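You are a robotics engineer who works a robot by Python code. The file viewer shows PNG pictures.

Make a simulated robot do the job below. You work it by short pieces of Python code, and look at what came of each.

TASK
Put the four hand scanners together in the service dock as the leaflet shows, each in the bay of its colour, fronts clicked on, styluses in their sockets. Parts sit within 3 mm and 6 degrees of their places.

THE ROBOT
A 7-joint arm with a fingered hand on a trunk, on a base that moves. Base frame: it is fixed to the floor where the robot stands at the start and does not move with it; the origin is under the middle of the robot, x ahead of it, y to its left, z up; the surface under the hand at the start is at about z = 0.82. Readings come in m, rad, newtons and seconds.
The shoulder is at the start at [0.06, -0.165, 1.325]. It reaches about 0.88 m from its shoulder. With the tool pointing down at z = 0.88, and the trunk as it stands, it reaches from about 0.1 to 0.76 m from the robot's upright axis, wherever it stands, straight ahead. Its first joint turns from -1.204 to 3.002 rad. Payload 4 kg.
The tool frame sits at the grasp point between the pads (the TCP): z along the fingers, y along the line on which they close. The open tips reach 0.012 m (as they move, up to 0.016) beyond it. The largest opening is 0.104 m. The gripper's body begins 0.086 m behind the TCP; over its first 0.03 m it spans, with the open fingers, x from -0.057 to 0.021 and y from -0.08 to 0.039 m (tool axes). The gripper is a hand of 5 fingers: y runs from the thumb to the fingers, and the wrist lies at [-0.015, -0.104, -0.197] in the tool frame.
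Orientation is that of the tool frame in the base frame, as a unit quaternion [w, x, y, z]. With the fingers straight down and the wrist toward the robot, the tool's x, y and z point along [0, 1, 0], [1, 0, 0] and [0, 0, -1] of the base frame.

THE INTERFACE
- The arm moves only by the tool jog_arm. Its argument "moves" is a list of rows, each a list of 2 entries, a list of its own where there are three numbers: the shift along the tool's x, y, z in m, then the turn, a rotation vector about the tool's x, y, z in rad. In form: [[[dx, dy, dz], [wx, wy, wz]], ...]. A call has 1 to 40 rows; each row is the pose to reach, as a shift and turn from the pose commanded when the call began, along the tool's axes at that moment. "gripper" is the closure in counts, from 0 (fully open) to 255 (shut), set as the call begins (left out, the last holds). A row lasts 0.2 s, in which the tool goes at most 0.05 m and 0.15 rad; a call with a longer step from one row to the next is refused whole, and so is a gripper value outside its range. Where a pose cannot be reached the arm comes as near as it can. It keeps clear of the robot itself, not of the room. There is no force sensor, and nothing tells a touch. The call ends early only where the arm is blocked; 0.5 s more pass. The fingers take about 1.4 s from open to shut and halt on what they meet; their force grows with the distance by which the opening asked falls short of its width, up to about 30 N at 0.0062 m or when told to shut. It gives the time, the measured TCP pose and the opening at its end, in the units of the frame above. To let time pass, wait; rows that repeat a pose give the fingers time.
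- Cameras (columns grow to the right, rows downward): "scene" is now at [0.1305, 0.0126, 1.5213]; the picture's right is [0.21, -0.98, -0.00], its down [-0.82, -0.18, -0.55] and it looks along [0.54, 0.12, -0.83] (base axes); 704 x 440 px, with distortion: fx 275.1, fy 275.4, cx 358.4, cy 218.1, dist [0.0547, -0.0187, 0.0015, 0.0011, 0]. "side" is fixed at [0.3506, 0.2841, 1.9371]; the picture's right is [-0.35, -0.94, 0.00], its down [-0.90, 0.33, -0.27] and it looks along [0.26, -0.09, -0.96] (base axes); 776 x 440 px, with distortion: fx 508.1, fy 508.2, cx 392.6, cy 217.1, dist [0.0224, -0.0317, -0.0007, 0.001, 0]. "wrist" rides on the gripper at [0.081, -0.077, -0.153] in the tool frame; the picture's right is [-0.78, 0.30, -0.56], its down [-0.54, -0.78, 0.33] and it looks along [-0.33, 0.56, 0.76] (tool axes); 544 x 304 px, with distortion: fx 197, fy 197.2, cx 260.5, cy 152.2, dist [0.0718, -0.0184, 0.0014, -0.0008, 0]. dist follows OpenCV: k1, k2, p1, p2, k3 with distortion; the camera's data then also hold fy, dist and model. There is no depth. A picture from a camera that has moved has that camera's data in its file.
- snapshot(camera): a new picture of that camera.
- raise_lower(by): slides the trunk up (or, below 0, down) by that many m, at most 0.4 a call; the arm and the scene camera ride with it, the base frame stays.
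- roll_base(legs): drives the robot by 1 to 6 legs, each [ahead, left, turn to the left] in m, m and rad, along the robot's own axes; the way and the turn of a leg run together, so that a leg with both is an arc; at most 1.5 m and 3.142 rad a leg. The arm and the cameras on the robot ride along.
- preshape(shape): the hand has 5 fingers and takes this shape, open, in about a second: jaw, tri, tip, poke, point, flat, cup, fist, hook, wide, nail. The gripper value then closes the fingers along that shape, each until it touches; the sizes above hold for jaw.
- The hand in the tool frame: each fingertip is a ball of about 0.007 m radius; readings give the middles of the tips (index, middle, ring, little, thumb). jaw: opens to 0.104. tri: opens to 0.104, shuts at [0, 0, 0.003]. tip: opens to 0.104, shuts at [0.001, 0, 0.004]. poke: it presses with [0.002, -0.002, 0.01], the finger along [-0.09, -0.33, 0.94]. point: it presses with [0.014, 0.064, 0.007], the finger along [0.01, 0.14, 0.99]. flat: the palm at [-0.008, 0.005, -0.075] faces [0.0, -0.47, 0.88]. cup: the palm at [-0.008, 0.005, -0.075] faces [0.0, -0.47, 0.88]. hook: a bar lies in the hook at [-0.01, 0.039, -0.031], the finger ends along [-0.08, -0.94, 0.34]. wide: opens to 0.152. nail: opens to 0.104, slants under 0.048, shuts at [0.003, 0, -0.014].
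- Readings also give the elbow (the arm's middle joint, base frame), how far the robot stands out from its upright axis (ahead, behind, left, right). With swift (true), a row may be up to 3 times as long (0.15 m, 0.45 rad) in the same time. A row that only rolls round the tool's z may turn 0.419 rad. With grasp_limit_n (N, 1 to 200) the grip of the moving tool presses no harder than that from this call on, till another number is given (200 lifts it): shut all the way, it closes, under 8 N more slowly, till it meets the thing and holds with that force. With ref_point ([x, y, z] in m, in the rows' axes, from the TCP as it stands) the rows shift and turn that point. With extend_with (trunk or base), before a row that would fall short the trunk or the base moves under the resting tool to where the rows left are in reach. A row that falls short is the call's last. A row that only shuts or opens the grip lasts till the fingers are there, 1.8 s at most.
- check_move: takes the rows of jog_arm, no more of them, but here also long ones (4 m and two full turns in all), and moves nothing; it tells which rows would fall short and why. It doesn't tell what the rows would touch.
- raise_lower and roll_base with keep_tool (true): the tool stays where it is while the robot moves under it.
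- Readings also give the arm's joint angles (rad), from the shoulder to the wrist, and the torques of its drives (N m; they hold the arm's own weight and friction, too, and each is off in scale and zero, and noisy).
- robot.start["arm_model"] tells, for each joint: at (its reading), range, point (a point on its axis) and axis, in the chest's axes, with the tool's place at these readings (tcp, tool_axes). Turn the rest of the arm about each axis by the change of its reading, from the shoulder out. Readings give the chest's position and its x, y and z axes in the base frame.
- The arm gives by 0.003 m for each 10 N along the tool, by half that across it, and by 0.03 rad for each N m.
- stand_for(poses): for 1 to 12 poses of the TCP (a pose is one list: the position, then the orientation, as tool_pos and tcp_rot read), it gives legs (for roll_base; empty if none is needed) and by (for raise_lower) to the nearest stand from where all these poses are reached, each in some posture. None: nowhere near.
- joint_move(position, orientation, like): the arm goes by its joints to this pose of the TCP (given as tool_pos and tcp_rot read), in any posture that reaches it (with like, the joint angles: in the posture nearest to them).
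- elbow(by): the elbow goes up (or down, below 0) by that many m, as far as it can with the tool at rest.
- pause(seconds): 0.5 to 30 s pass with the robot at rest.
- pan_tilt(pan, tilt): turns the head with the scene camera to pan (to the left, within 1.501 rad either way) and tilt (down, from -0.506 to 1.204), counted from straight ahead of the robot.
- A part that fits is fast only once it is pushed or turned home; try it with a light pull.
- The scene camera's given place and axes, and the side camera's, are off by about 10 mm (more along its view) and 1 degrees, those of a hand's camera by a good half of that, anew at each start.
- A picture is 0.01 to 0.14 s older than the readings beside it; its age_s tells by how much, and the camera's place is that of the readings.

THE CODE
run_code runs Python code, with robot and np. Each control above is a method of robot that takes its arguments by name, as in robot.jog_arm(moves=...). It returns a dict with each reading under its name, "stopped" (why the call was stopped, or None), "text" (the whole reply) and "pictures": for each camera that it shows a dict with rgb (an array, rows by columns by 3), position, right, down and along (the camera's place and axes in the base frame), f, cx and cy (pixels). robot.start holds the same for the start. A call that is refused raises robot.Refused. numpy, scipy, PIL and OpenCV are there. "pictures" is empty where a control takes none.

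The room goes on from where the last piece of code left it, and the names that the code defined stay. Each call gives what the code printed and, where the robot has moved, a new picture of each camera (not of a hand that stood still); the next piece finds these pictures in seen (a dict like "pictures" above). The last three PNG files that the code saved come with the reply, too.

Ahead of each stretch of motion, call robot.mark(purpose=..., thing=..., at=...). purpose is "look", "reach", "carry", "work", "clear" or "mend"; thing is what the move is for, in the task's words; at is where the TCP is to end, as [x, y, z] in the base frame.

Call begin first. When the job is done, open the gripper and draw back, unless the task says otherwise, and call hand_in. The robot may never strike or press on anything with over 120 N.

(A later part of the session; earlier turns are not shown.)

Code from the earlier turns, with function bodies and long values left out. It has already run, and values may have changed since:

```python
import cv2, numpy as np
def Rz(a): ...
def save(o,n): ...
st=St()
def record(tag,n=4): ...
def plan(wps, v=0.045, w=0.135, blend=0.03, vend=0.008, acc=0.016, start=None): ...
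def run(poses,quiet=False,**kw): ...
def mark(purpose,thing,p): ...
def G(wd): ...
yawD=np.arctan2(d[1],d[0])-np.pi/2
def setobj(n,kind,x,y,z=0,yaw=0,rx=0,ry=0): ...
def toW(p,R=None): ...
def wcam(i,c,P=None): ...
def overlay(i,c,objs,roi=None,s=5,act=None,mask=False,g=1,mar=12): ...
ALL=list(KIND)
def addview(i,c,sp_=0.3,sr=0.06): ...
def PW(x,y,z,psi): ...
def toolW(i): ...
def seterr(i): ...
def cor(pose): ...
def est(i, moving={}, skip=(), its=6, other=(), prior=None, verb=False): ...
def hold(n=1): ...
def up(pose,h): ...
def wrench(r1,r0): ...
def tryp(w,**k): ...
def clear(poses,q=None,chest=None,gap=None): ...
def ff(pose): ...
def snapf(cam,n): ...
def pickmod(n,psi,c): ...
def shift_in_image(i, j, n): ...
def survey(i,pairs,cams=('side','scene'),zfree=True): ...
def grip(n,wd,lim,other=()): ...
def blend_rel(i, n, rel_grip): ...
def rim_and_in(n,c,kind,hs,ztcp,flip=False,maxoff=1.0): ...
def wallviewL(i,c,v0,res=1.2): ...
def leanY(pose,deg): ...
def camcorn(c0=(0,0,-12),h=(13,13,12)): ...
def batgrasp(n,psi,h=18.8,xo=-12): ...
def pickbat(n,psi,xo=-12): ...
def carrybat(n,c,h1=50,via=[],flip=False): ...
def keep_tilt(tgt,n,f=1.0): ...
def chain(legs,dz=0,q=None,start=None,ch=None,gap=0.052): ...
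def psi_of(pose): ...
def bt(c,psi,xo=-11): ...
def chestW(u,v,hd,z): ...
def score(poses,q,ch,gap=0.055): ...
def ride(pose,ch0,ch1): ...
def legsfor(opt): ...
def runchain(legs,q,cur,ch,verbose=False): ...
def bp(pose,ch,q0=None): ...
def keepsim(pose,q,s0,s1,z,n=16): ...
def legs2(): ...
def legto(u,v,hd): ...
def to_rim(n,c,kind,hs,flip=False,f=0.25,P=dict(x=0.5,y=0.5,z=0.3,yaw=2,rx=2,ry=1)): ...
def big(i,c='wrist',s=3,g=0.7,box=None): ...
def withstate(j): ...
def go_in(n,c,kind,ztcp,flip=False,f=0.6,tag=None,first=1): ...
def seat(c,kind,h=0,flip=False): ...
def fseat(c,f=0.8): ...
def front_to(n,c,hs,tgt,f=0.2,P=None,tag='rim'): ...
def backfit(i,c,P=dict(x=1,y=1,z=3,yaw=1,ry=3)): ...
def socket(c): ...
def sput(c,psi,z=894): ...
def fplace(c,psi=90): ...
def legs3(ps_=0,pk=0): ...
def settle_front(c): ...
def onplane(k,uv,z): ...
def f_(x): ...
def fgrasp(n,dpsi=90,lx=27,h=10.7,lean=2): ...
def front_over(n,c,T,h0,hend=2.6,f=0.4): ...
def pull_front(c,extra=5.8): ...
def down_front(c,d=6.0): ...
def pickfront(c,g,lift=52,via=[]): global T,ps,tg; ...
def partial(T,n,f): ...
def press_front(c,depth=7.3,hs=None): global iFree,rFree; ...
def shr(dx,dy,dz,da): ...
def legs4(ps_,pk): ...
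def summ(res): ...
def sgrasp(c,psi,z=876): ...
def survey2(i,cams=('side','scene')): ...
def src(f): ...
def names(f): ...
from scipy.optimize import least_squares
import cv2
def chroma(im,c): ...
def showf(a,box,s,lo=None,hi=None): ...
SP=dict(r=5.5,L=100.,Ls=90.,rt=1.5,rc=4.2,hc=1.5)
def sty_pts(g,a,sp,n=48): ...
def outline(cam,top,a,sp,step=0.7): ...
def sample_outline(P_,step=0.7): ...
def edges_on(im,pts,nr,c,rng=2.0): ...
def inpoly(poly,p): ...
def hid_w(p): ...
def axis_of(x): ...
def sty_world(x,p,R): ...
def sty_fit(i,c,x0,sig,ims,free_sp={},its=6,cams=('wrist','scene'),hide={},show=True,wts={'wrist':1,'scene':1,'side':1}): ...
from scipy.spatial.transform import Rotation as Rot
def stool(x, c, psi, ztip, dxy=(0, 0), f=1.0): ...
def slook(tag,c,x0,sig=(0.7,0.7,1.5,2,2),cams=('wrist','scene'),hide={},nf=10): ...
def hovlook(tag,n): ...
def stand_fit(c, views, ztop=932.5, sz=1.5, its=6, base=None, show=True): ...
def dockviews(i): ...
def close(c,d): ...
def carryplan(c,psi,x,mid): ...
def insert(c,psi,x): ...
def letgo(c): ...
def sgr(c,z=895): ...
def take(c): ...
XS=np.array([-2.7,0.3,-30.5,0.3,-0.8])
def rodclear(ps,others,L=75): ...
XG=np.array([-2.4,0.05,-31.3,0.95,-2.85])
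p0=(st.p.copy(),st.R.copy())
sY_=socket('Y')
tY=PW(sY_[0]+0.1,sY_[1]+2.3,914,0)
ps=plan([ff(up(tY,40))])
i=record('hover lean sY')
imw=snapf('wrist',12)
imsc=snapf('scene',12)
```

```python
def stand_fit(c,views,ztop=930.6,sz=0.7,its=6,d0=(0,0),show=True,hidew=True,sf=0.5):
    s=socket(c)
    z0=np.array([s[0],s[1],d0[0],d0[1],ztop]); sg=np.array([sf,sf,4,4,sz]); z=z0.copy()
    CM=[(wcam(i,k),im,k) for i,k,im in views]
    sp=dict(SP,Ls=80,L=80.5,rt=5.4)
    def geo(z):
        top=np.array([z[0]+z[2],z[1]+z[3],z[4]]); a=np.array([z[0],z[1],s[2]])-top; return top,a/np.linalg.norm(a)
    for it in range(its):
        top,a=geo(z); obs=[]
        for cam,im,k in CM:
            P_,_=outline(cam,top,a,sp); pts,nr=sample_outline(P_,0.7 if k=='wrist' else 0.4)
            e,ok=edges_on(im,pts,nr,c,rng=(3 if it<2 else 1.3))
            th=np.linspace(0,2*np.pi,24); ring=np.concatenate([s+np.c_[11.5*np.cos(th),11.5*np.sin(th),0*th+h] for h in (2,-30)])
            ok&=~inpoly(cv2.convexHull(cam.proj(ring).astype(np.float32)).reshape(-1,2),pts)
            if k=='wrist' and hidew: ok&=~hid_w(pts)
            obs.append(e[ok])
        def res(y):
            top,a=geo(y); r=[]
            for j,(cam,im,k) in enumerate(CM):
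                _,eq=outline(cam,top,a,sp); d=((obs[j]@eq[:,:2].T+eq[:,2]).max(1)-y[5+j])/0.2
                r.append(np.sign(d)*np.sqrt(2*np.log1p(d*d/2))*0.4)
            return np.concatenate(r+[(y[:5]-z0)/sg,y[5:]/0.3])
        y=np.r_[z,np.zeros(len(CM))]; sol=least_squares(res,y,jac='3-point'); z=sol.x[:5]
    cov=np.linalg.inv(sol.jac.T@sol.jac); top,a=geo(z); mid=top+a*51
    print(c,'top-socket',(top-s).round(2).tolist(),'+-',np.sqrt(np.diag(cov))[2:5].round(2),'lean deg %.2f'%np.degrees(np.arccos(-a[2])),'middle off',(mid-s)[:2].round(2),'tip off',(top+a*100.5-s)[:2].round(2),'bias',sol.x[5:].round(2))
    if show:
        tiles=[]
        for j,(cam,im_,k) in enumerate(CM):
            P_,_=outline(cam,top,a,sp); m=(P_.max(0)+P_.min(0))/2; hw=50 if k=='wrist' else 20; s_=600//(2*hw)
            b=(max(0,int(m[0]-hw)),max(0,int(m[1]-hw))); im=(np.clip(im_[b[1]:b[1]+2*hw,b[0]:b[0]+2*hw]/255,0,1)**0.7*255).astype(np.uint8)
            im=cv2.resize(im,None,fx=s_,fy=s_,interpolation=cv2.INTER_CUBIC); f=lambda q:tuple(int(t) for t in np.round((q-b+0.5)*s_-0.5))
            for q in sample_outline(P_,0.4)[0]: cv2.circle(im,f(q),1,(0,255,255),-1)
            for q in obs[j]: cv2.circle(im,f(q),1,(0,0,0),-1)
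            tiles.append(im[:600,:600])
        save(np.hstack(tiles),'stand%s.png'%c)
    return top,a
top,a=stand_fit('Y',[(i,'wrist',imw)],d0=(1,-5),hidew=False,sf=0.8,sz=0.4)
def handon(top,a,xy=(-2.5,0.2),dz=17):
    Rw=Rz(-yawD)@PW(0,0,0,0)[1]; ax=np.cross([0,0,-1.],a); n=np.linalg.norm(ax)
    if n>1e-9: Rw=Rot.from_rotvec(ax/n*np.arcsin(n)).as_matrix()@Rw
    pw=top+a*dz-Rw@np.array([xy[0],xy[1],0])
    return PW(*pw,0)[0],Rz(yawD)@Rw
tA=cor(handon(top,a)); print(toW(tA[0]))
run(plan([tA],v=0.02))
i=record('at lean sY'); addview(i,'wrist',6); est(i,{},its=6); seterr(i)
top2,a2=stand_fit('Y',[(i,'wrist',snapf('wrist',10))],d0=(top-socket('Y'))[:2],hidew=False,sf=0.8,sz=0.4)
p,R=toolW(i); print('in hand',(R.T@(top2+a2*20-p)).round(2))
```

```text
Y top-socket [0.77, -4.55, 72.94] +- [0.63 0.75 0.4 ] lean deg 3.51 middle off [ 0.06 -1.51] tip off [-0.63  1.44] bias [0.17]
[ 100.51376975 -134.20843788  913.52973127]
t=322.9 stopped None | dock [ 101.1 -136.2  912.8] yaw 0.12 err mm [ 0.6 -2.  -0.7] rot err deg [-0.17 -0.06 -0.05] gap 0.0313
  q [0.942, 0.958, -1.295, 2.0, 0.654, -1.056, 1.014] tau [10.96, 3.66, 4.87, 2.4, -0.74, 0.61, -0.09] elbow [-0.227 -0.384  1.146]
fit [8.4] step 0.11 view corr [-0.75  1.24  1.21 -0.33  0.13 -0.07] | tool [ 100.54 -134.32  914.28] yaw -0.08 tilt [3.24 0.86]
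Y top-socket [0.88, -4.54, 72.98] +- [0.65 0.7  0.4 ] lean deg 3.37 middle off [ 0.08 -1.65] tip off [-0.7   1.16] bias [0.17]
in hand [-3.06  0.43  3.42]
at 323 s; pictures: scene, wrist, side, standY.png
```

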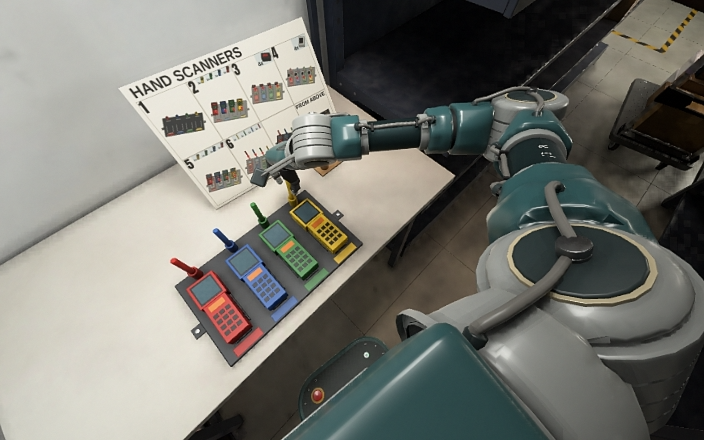

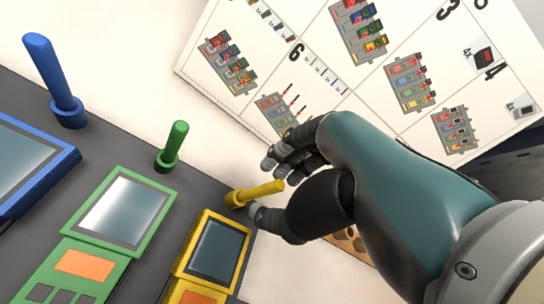

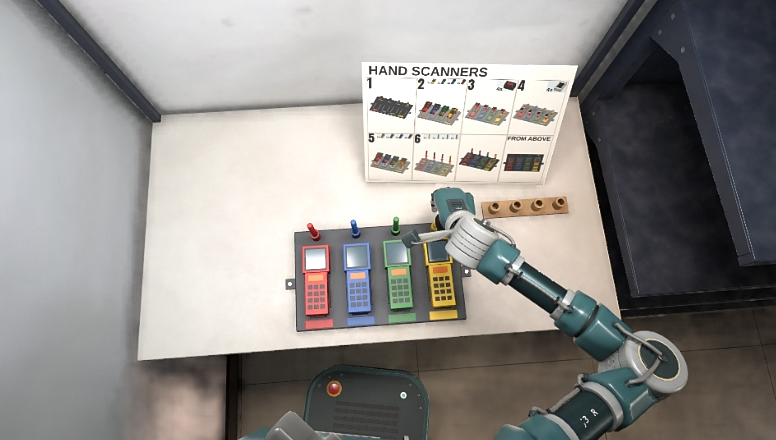

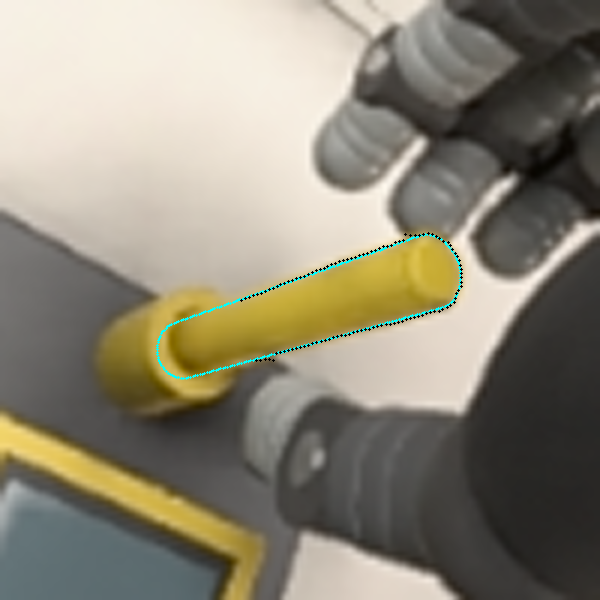

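```python
run(hold(3),gripper=G(0.001),grasp_limit_n=8,quiet=True)
print([l for l in st.r['text'].split('\n') if 'finger' in l])
i=record('grip lean sY'); addview(i,'wrist',6); est(i,{},its=6); seterr(i)
top3,a3=stand_fit('Y',[(i,'wrist',snapf('wrist',10))],d0=(top2-socket('Y'))[:2],ztop=931,sf=0.8,sz=0.7)
p,R=toolW(i); gh=R.T@(top3+a3*17-p); print('in hand',gh.round(2),(R.T@a3).round(3))
```

```text
['finger_gap: 0.0039', 'fingertips: [[0.007, 0.0064, 0.0041], [-0.0118, 0.008, 0.0036], [-0.0268, 0.0017, 0.0003], [-0.0429, 0.0043, -0.0123], [0.0013, -0.011, 0.0024]]']
fit [8.4] step 0.09 view corr [-0.85  1.32  1.14 -0.34  0.11 -0.07] | tool [ 100.4  -134.63  914.19] yaw -0.11 tilt [3.19 0.84]
Y top-socket [0.01, -3.98, 73.37] +- [0.73 0.79 0.69] lean deg 2.78 middle off [-0.42 -1.54] tip off [-0.83  0.82] bias [0.29]
in hand [-2.31 -0.18  0.01] [-0.008  0.006  1.   ]
at 325 s; pictures: scene, wrist, side, standY.png
```

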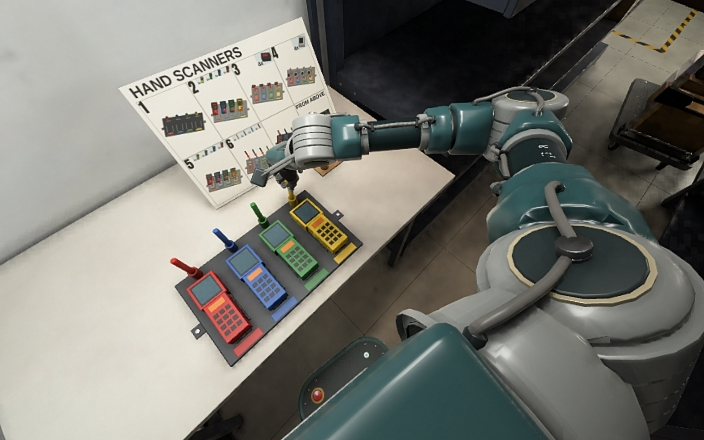

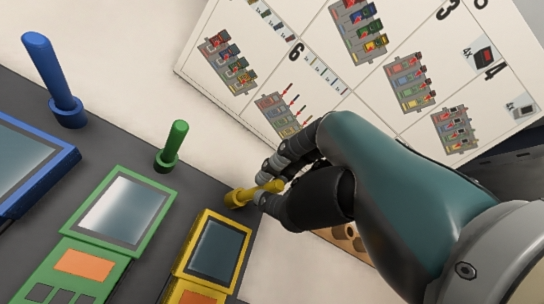

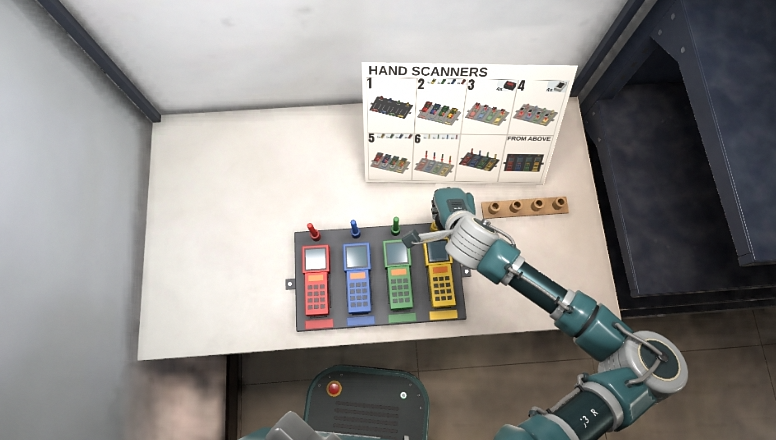

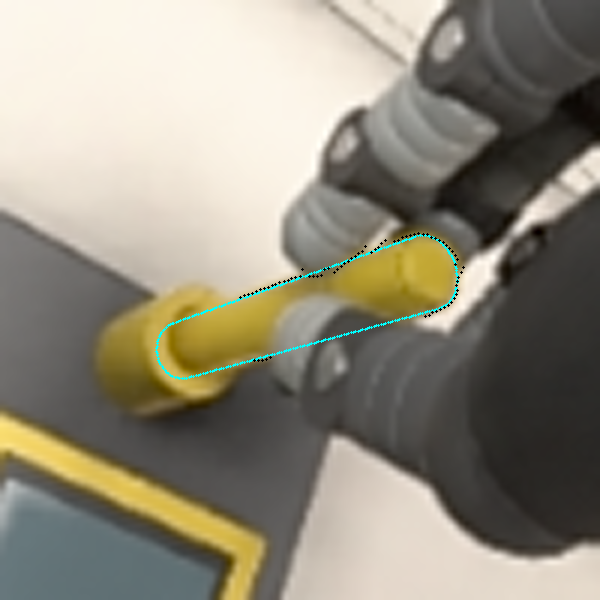

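```python
s=socket('Y'); p,R=toolW(i)
tip=top3+a3*100.5; newtop=np.array([s[0]-0.4,s[1]+0.7,top3[2]])
ax=np.cross(a3,[0,0,-1.]); n=np.linalg.norm(ax); dR=Rot.from_rotvec(ax/n*np.arcsin(n)).as_matrix()
pw=newtop+dR@(p-top3); tB=cor((PW(*pw,0)[0],Rz(yawD)@dR@R)); print(pw,toW(tB[0]),toW(st.p))
r0=st.r
def lerp(p0,p1,f):
    return p0[0]+(p1[0]-p0[0])*f, p0[1]@Rot.from_rotvec(Rot.from_matrix(p0[1].T@p1[1]).as_rotvec()*f).as_matrix()
c0=(st.p.copy(),st.R.copy())
run([lerp(c0,tB,f) for f in (0.35,0.75,1.0)]); wrench(st.r,r0)
i=record('upright sY'); addview(i,'wrist',6); est(i,{},its=6); seterr(i)
top4,a4=stand_fit('Y',[(i,'wrist',snapf('wrist',10))],d0=(0,0),ztop=931,sf=0.8,sz=0.7)
```

```text
[ 100.13743915 -130.76073491  914.05752855] [ 100.24698594 -130.33613329  913.40064143] [ 100.51376975 -134.20843788  913.52973127]
t=325.8 stopped None | dock [ 100.2 -132.1  913.9] yaw -0.06 err mm [-0.  -1.7  0.5] rot err deg [ 0.03 -0.12 -0.2 ] gap 0.0037
  q [0.944, 0.934, -1.306, 2.016, 0.602, -1.112, 1.033] tau [11.7, 2.86, 4.92, 2.76, -0.74, 0.35, -0.02] elbow [-0.224 -0.382  1.14 ]
F [-0.9 -2.1 -0.9] M [ 0.56 -0.27  0.32] | F only [ 0.5  0.1 -0.9]
fit [8.5] step 0.09 view corr [ 0.24  1.71  1.39 -0.35  0.09 -0.13] | tool [ 100.21 -130.46  914.01] yaw -0.19 tilt [0.65 0.3 ]
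Y top-socket [-0.43, 1.28, 73.35] +- [0.76 0.81 0.69] lean deg 1.07 middle off [-0.25  0.34] tip off [-0.07 -0.57] bias [0.28]
at 326 s; pictures: scene, wrist, side, standY.png
```

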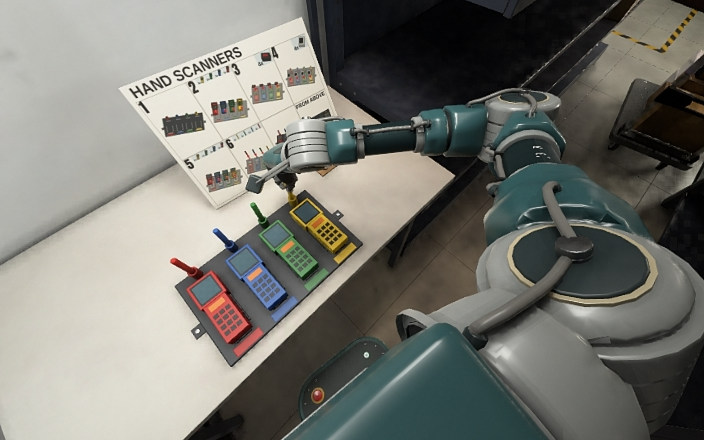

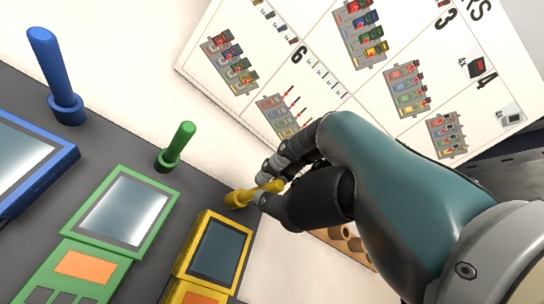

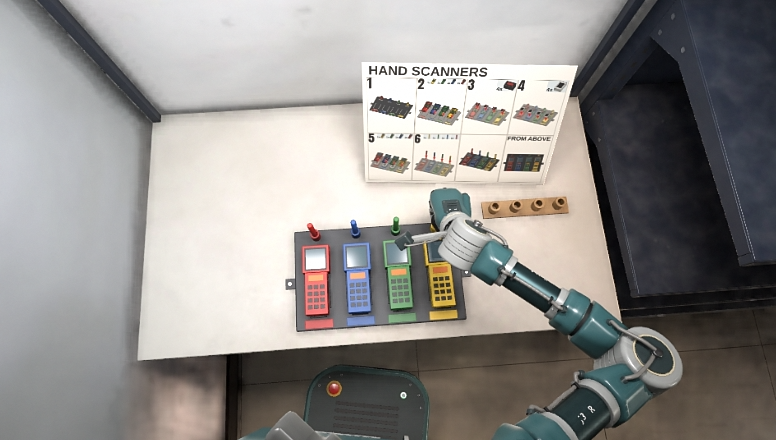

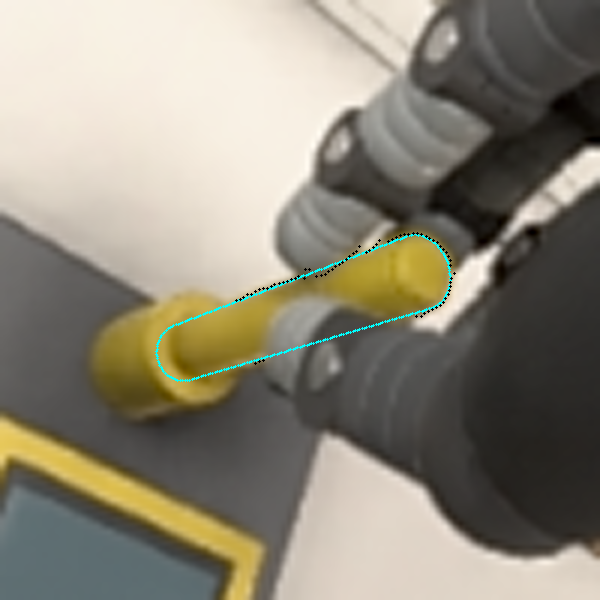

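```python
mark('clear','yellow stylus',up((st.p,st.R),45)[0])
p0=(st.p.copy(),st.R.copy())
run([up(p0,h) for h in (0,0,0,8,26,45)],gripper=G(0.036),quiet=True)
i=record('off sY'); addview(i,'wrist',6); addview(i,'scene',6); est(i,{},its=6,other=('side','scene')); seterr(i)
imw=snapf('wrist',10)
top5,a5=stand_fit('Y',[(i,'wrist',imw)],hidew=False,sf=0.8,sz=0.4)
stand_fit('G',[(i,'wrist',imw)],hidew=False,sf=0.8,sz=0.4,show=False)
stand_fit('B',[(i,'wrist',imw)],hidew=False,sf=0.8,sz=0.4,show=False)
save(big(i,'wrist',3,0.7),'a.png')
```

```text
fit [8.4, 0.0, 7.8] step 0.05 view corr [ 0.06  1.82  0.56 -0.29  0.15 -0.12] | tool [  98.95 -130.59  959.21] yaw -0.18 tilt [0.7  0.37]
Y top-socket [-0.59, 1.19, 72.93] +- [0.68 0.71 0.4 ] lean deg 0.95 middle off [-0.12  0.48] tip off [ 0.33 -0.21] bias [0.18]
G top-socket [-0.04, 0.38, 72.9] +- [0.86 0.33 0.4 ] lean deg 0.35 middle off [-0.02  0.08] tip off [ 0.   -0.22] bias [0.16]
B top-socket [-0.47, -0.91, 72.9] +- [0.58 0.67 0.4 ] lean deg 0.85 middle off [ 0.06 -0.36] tip off [0.57 0.17] bias [0.36]
at 329 s; pictures: scene, wrist, side, standY.png, a.png
```

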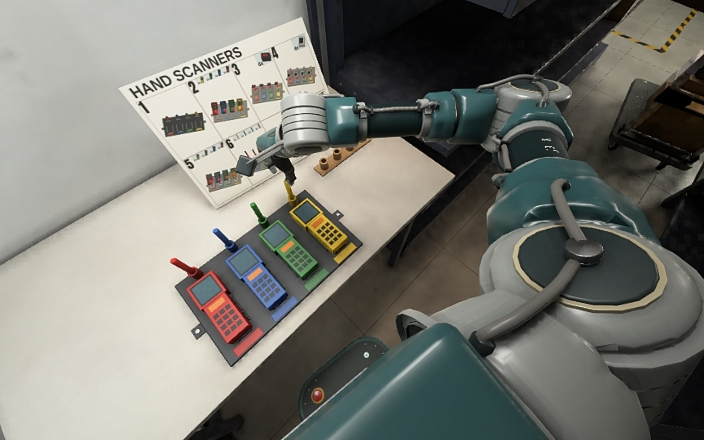

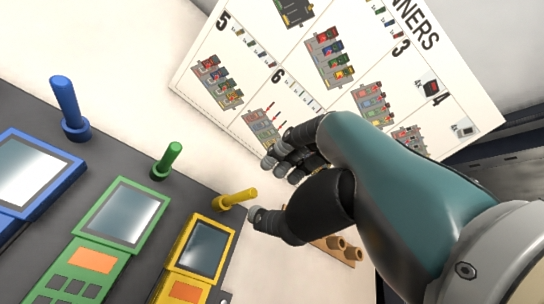

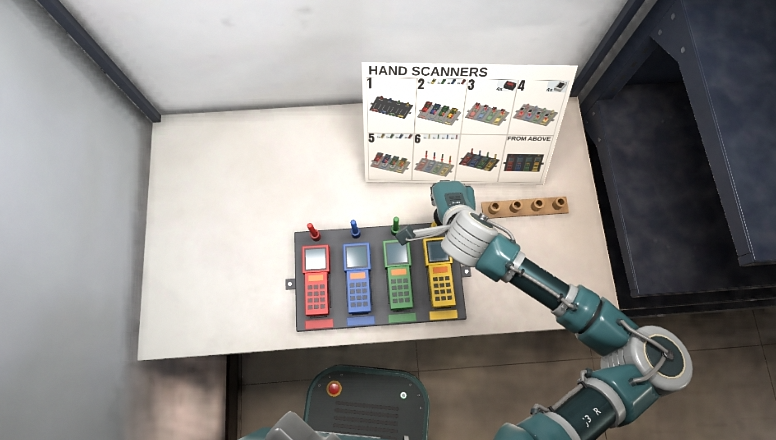

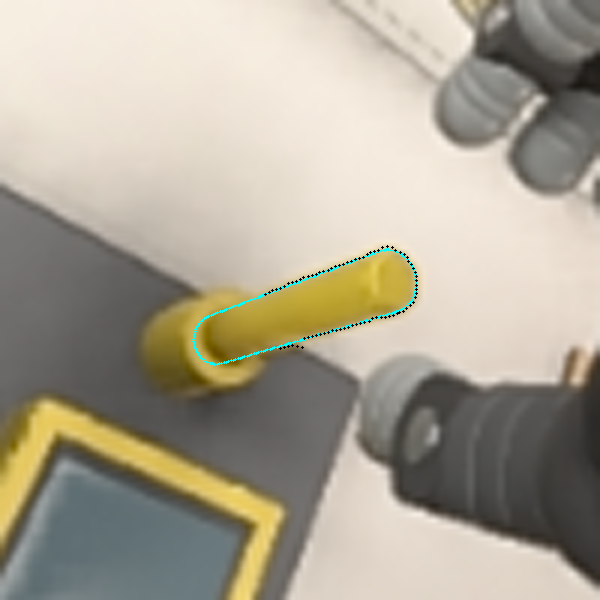

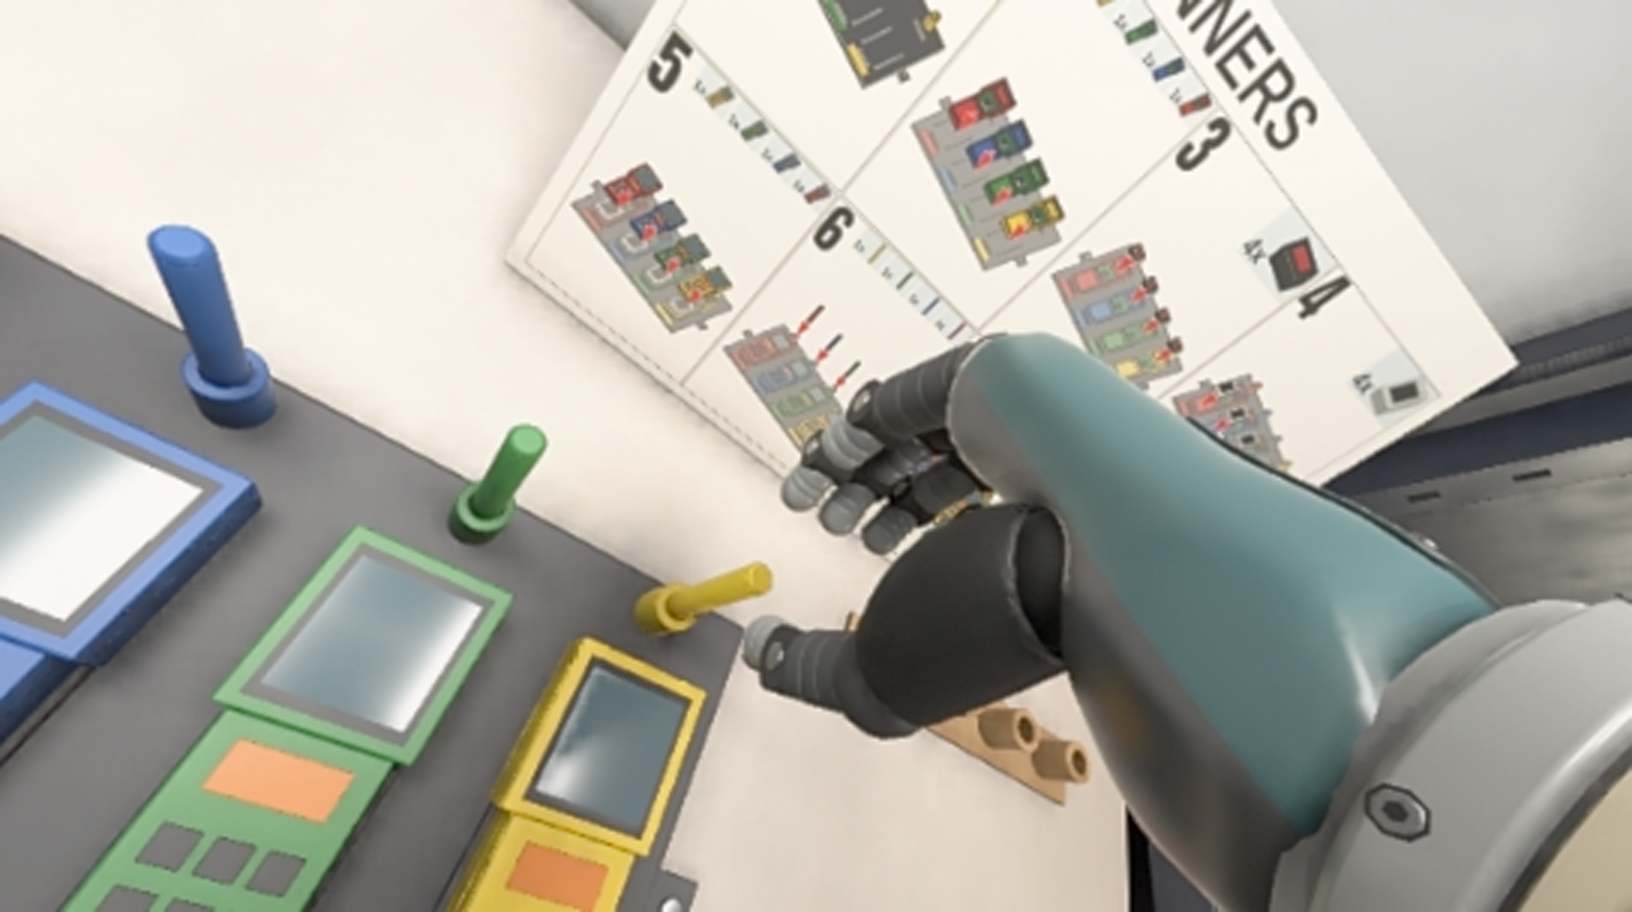

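```python
end=PW(-10,-290,1000,25)
ps=tryp([PW(80,-165,990,5),end])
print(np.array([toW(p[0]) for p in ps]).round(0).tolist())
```

```text
sim ok True q_end [ 1.01  1.6  -1.24  2.08  1.56 -0.72 -0.16] margin 0.37 maxstep 0.29 elbow [-400. -430. 1266.] {}
7 every row is in reach

[[94.0, -141.0, 968.0], [81.0, -163.0, 985.0], [57.0, -197.0, 993.0], [31.0, -233.0, 995.0], [8.0, -265.0, 998.0], [-5.0, -284.0, 999.0], [-10.0, -290.0, 1000.0]]
at 329 s; pictures: scene, wrist, side
```

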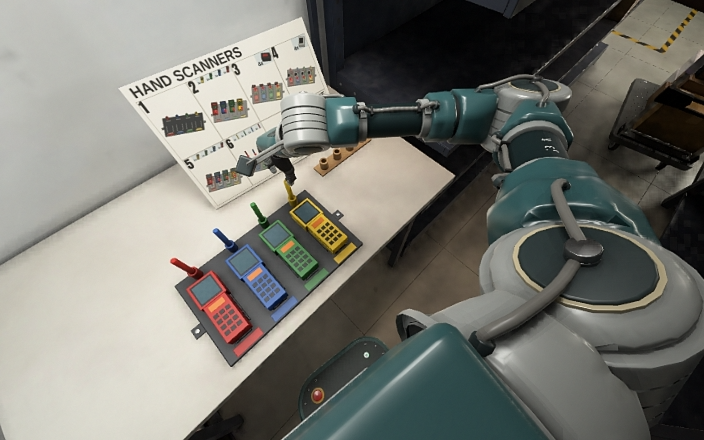

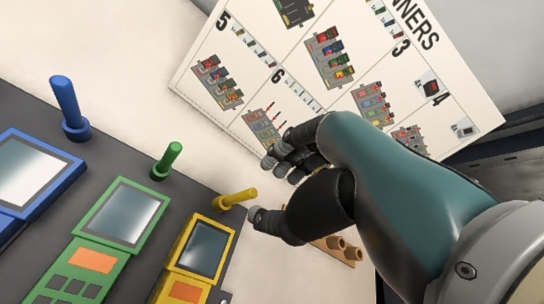

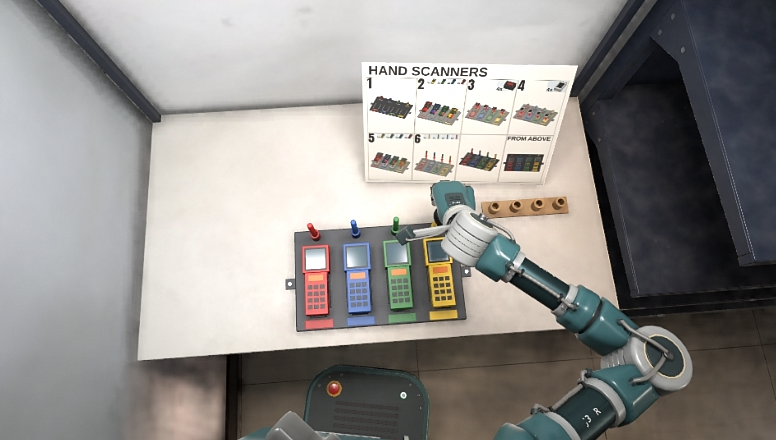

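```python
mark('clear','hand scanners',end[0])
run(ps,gripper=0)
i=record('final'); addview(i,'wrist',6); addview(i,'scene',6)
for n in ('sR','sB'):
    if n in ALL: ALL.remove(n)
est(i,{},its=6,other=('side','scene'))
survey2(i)
imsd=snapf('side',14); imsc=snapf('scene',14)
for c in 'RBGY': stand_fit(c,[(i,'side',imsd),(i,'scene',imsc)],ztop=931,sz=3,show=False)
def show_(im,box,s): return cv2.resize((np.clip(im[box[1]:box[3],box[0]:box[2]]/255,0,1)**0.85*255).astype(np.uint8),None,fx=s,fy=s,interpolation=cv2.INTER_CUBIC)
save(show_(imsd,(275,200,485,345),7),'a.png'); save(show_(imsc,(155,165,375,375),6),'b.png'); save(big(i,'wrist',3,0.7),'c.png')
```

```text
t=330.4 stopped None | dock [ -10.8 -291.6  999. ] yaw 24.96 err mm [-0.8 -1.6 -1. ] rot err deg [-0.05 -0.1  -0.04] gap 0.0968
  q [0.967, 1.602, -1.203, 2.098, 1.541, -0.714, -0.133] tau [6.05, 6.23, 5.43, 0.03, -0.08, 0.74, -0.01] elbow [-0.397 -0.43   1.267]
fit [7.2, 0.0, 9.1] step 0.05 view corr [-0.17  0.69  0.43  0.05 -0.    0.04] | tool [ -11.39 -290.23  999.04] yaw 24.83 tilt [-0.08 -0.19]
[9.7, 7.5]
fR off target [ 0.15 -0.43  0.8 ] rot xyz [-1.21  0.27 -0.62]
fB off target [-1.07 -0.2   0.03] rot xyz [-0.49  0.24 -0.06]
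fG off target [0.53 0.93 0.33] rot xyz [0.46 0.19 0.58]
fY off target [-1.17  0.68  0.53] rot xyz [ 0.41 -0.01  1.03]
R top-socket [-0.49, 0.21, 72.22] +- [0.81 0.43 1.03] lean deg 0.32 middle off [-0.2  0.2] tip off [0.08 0.2 ] bias [0.13 0.07]
B top-socket [0.26, -0.13, 72.24] +- [0.86 0.39 1.16] lean deg 0.19 middle off [ 0.09 -0.15] tip off [-0.07 -0.18] bias [0.1  0.04]
G top-socket [0.83, -0.12, 71.39] +- [0.89 0.43 1.25] lean deg 0.68 middle off [ 0.22 -0.16] tip off [-0.37 -0.2 ] bias [0.11 0.04]
Y top-socket [0.37, -0.14, 71.28] +- [0.88 0.54 1.37] lean deg 0.33 middle off [0.14 0.05] tip off [-0.07  0.24] bias [0.25 0.05]
at 336 s; pictures: scene, wrist, side, a.png, b.png, c.png
```

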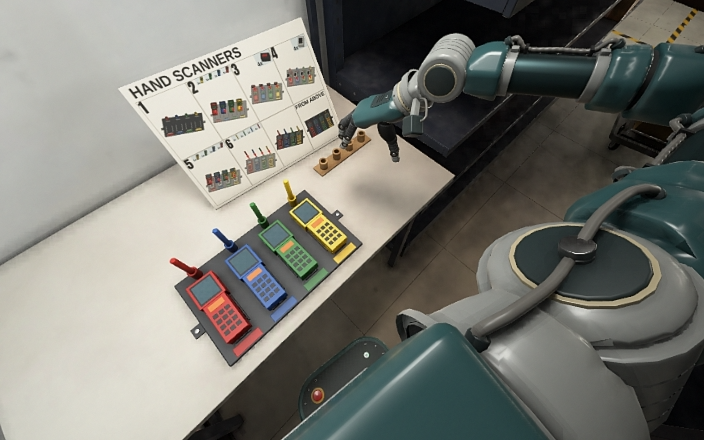

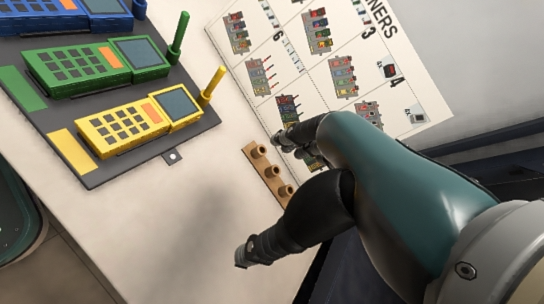

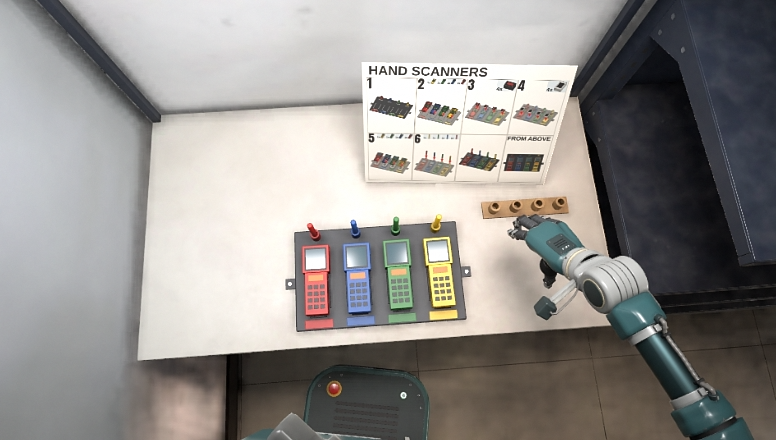

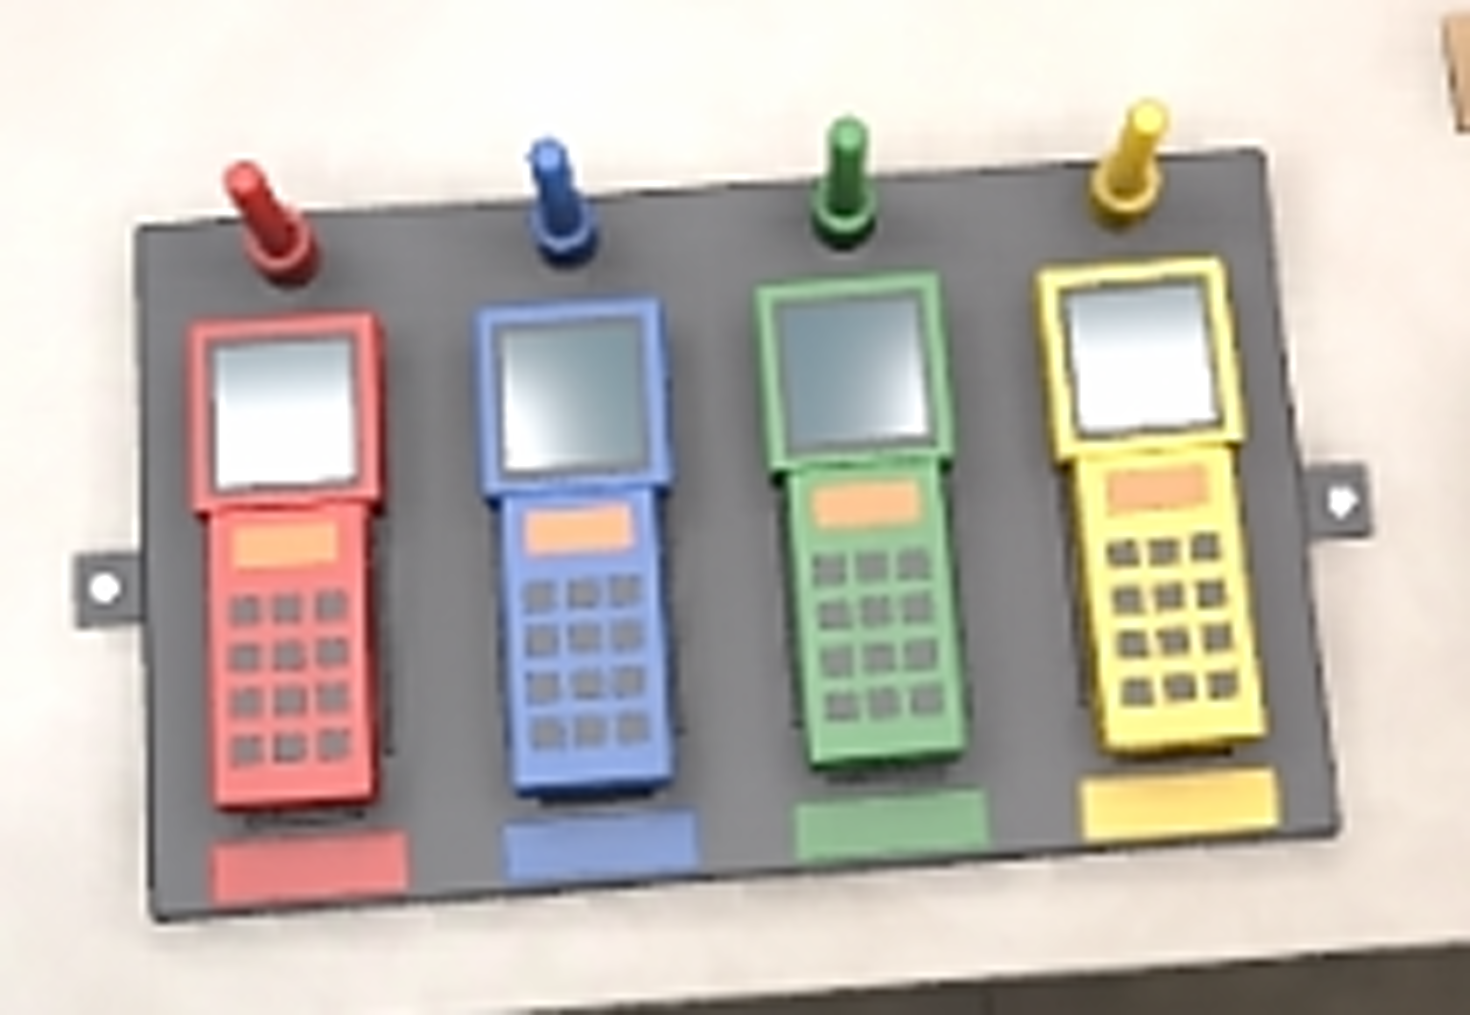

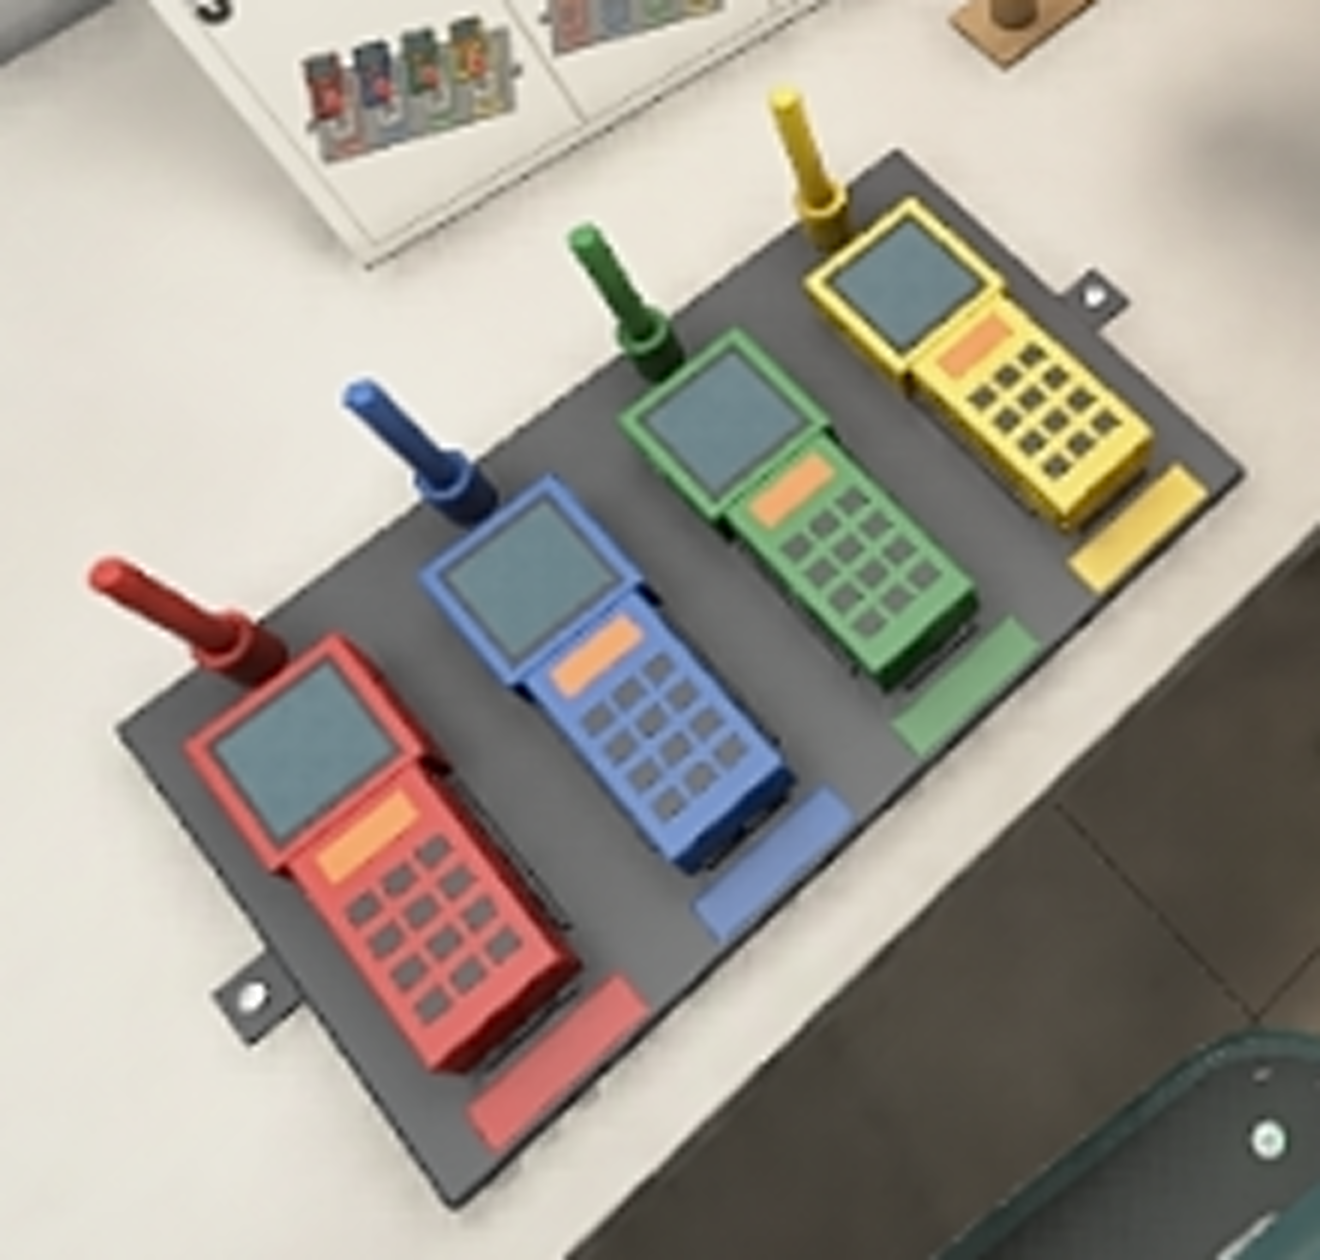

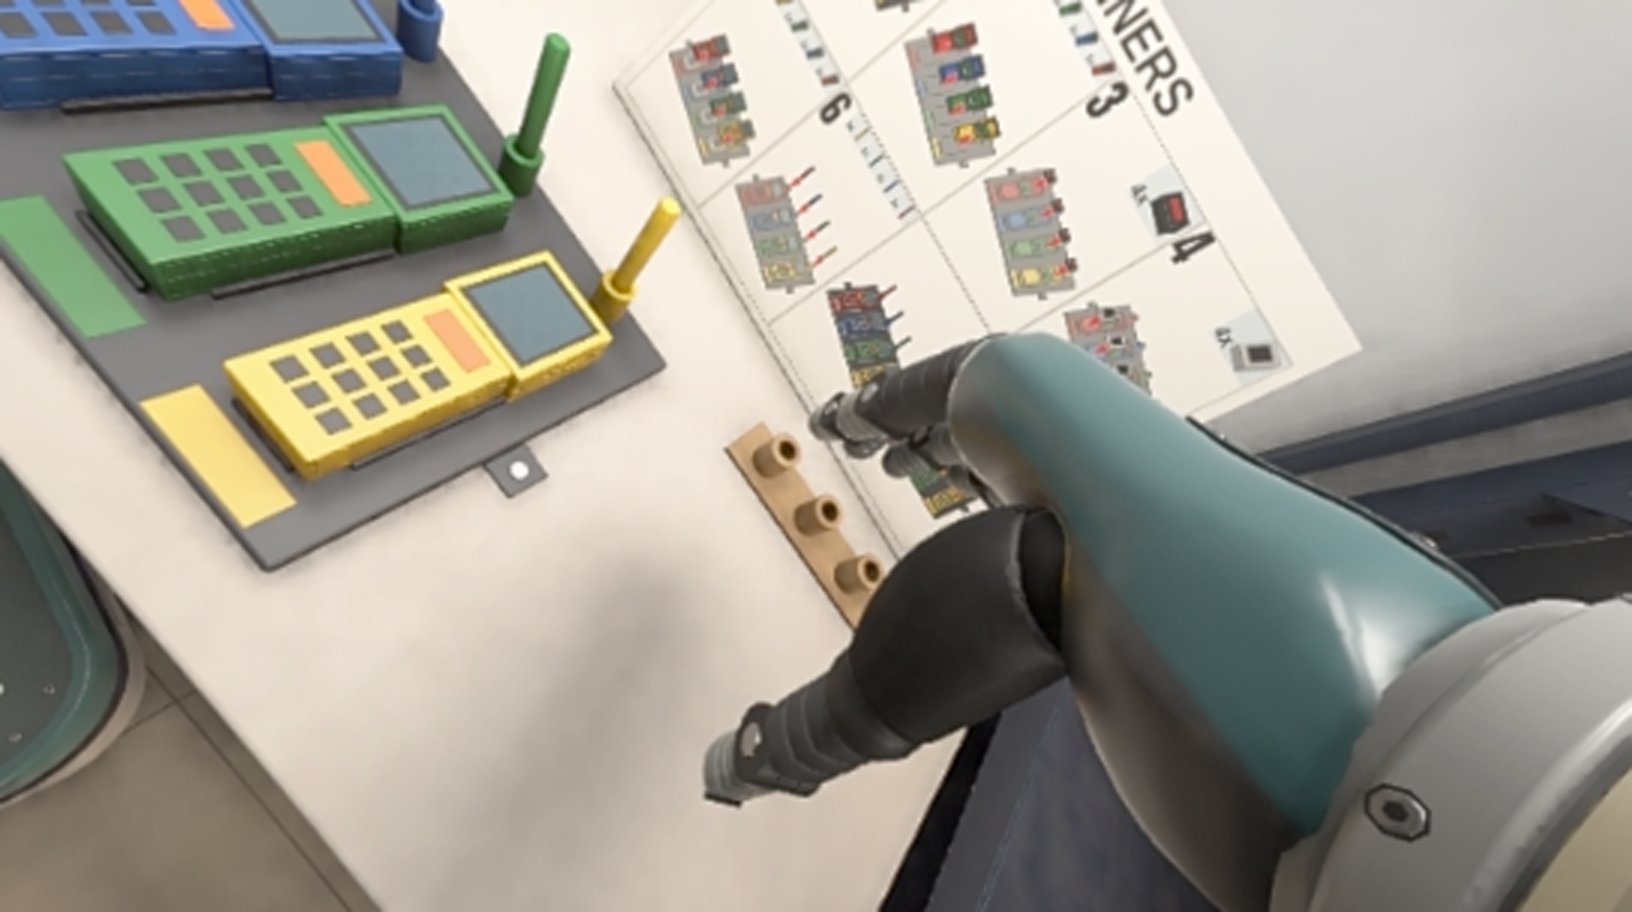

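Request:
hand_in()

```text
Handed in.
```

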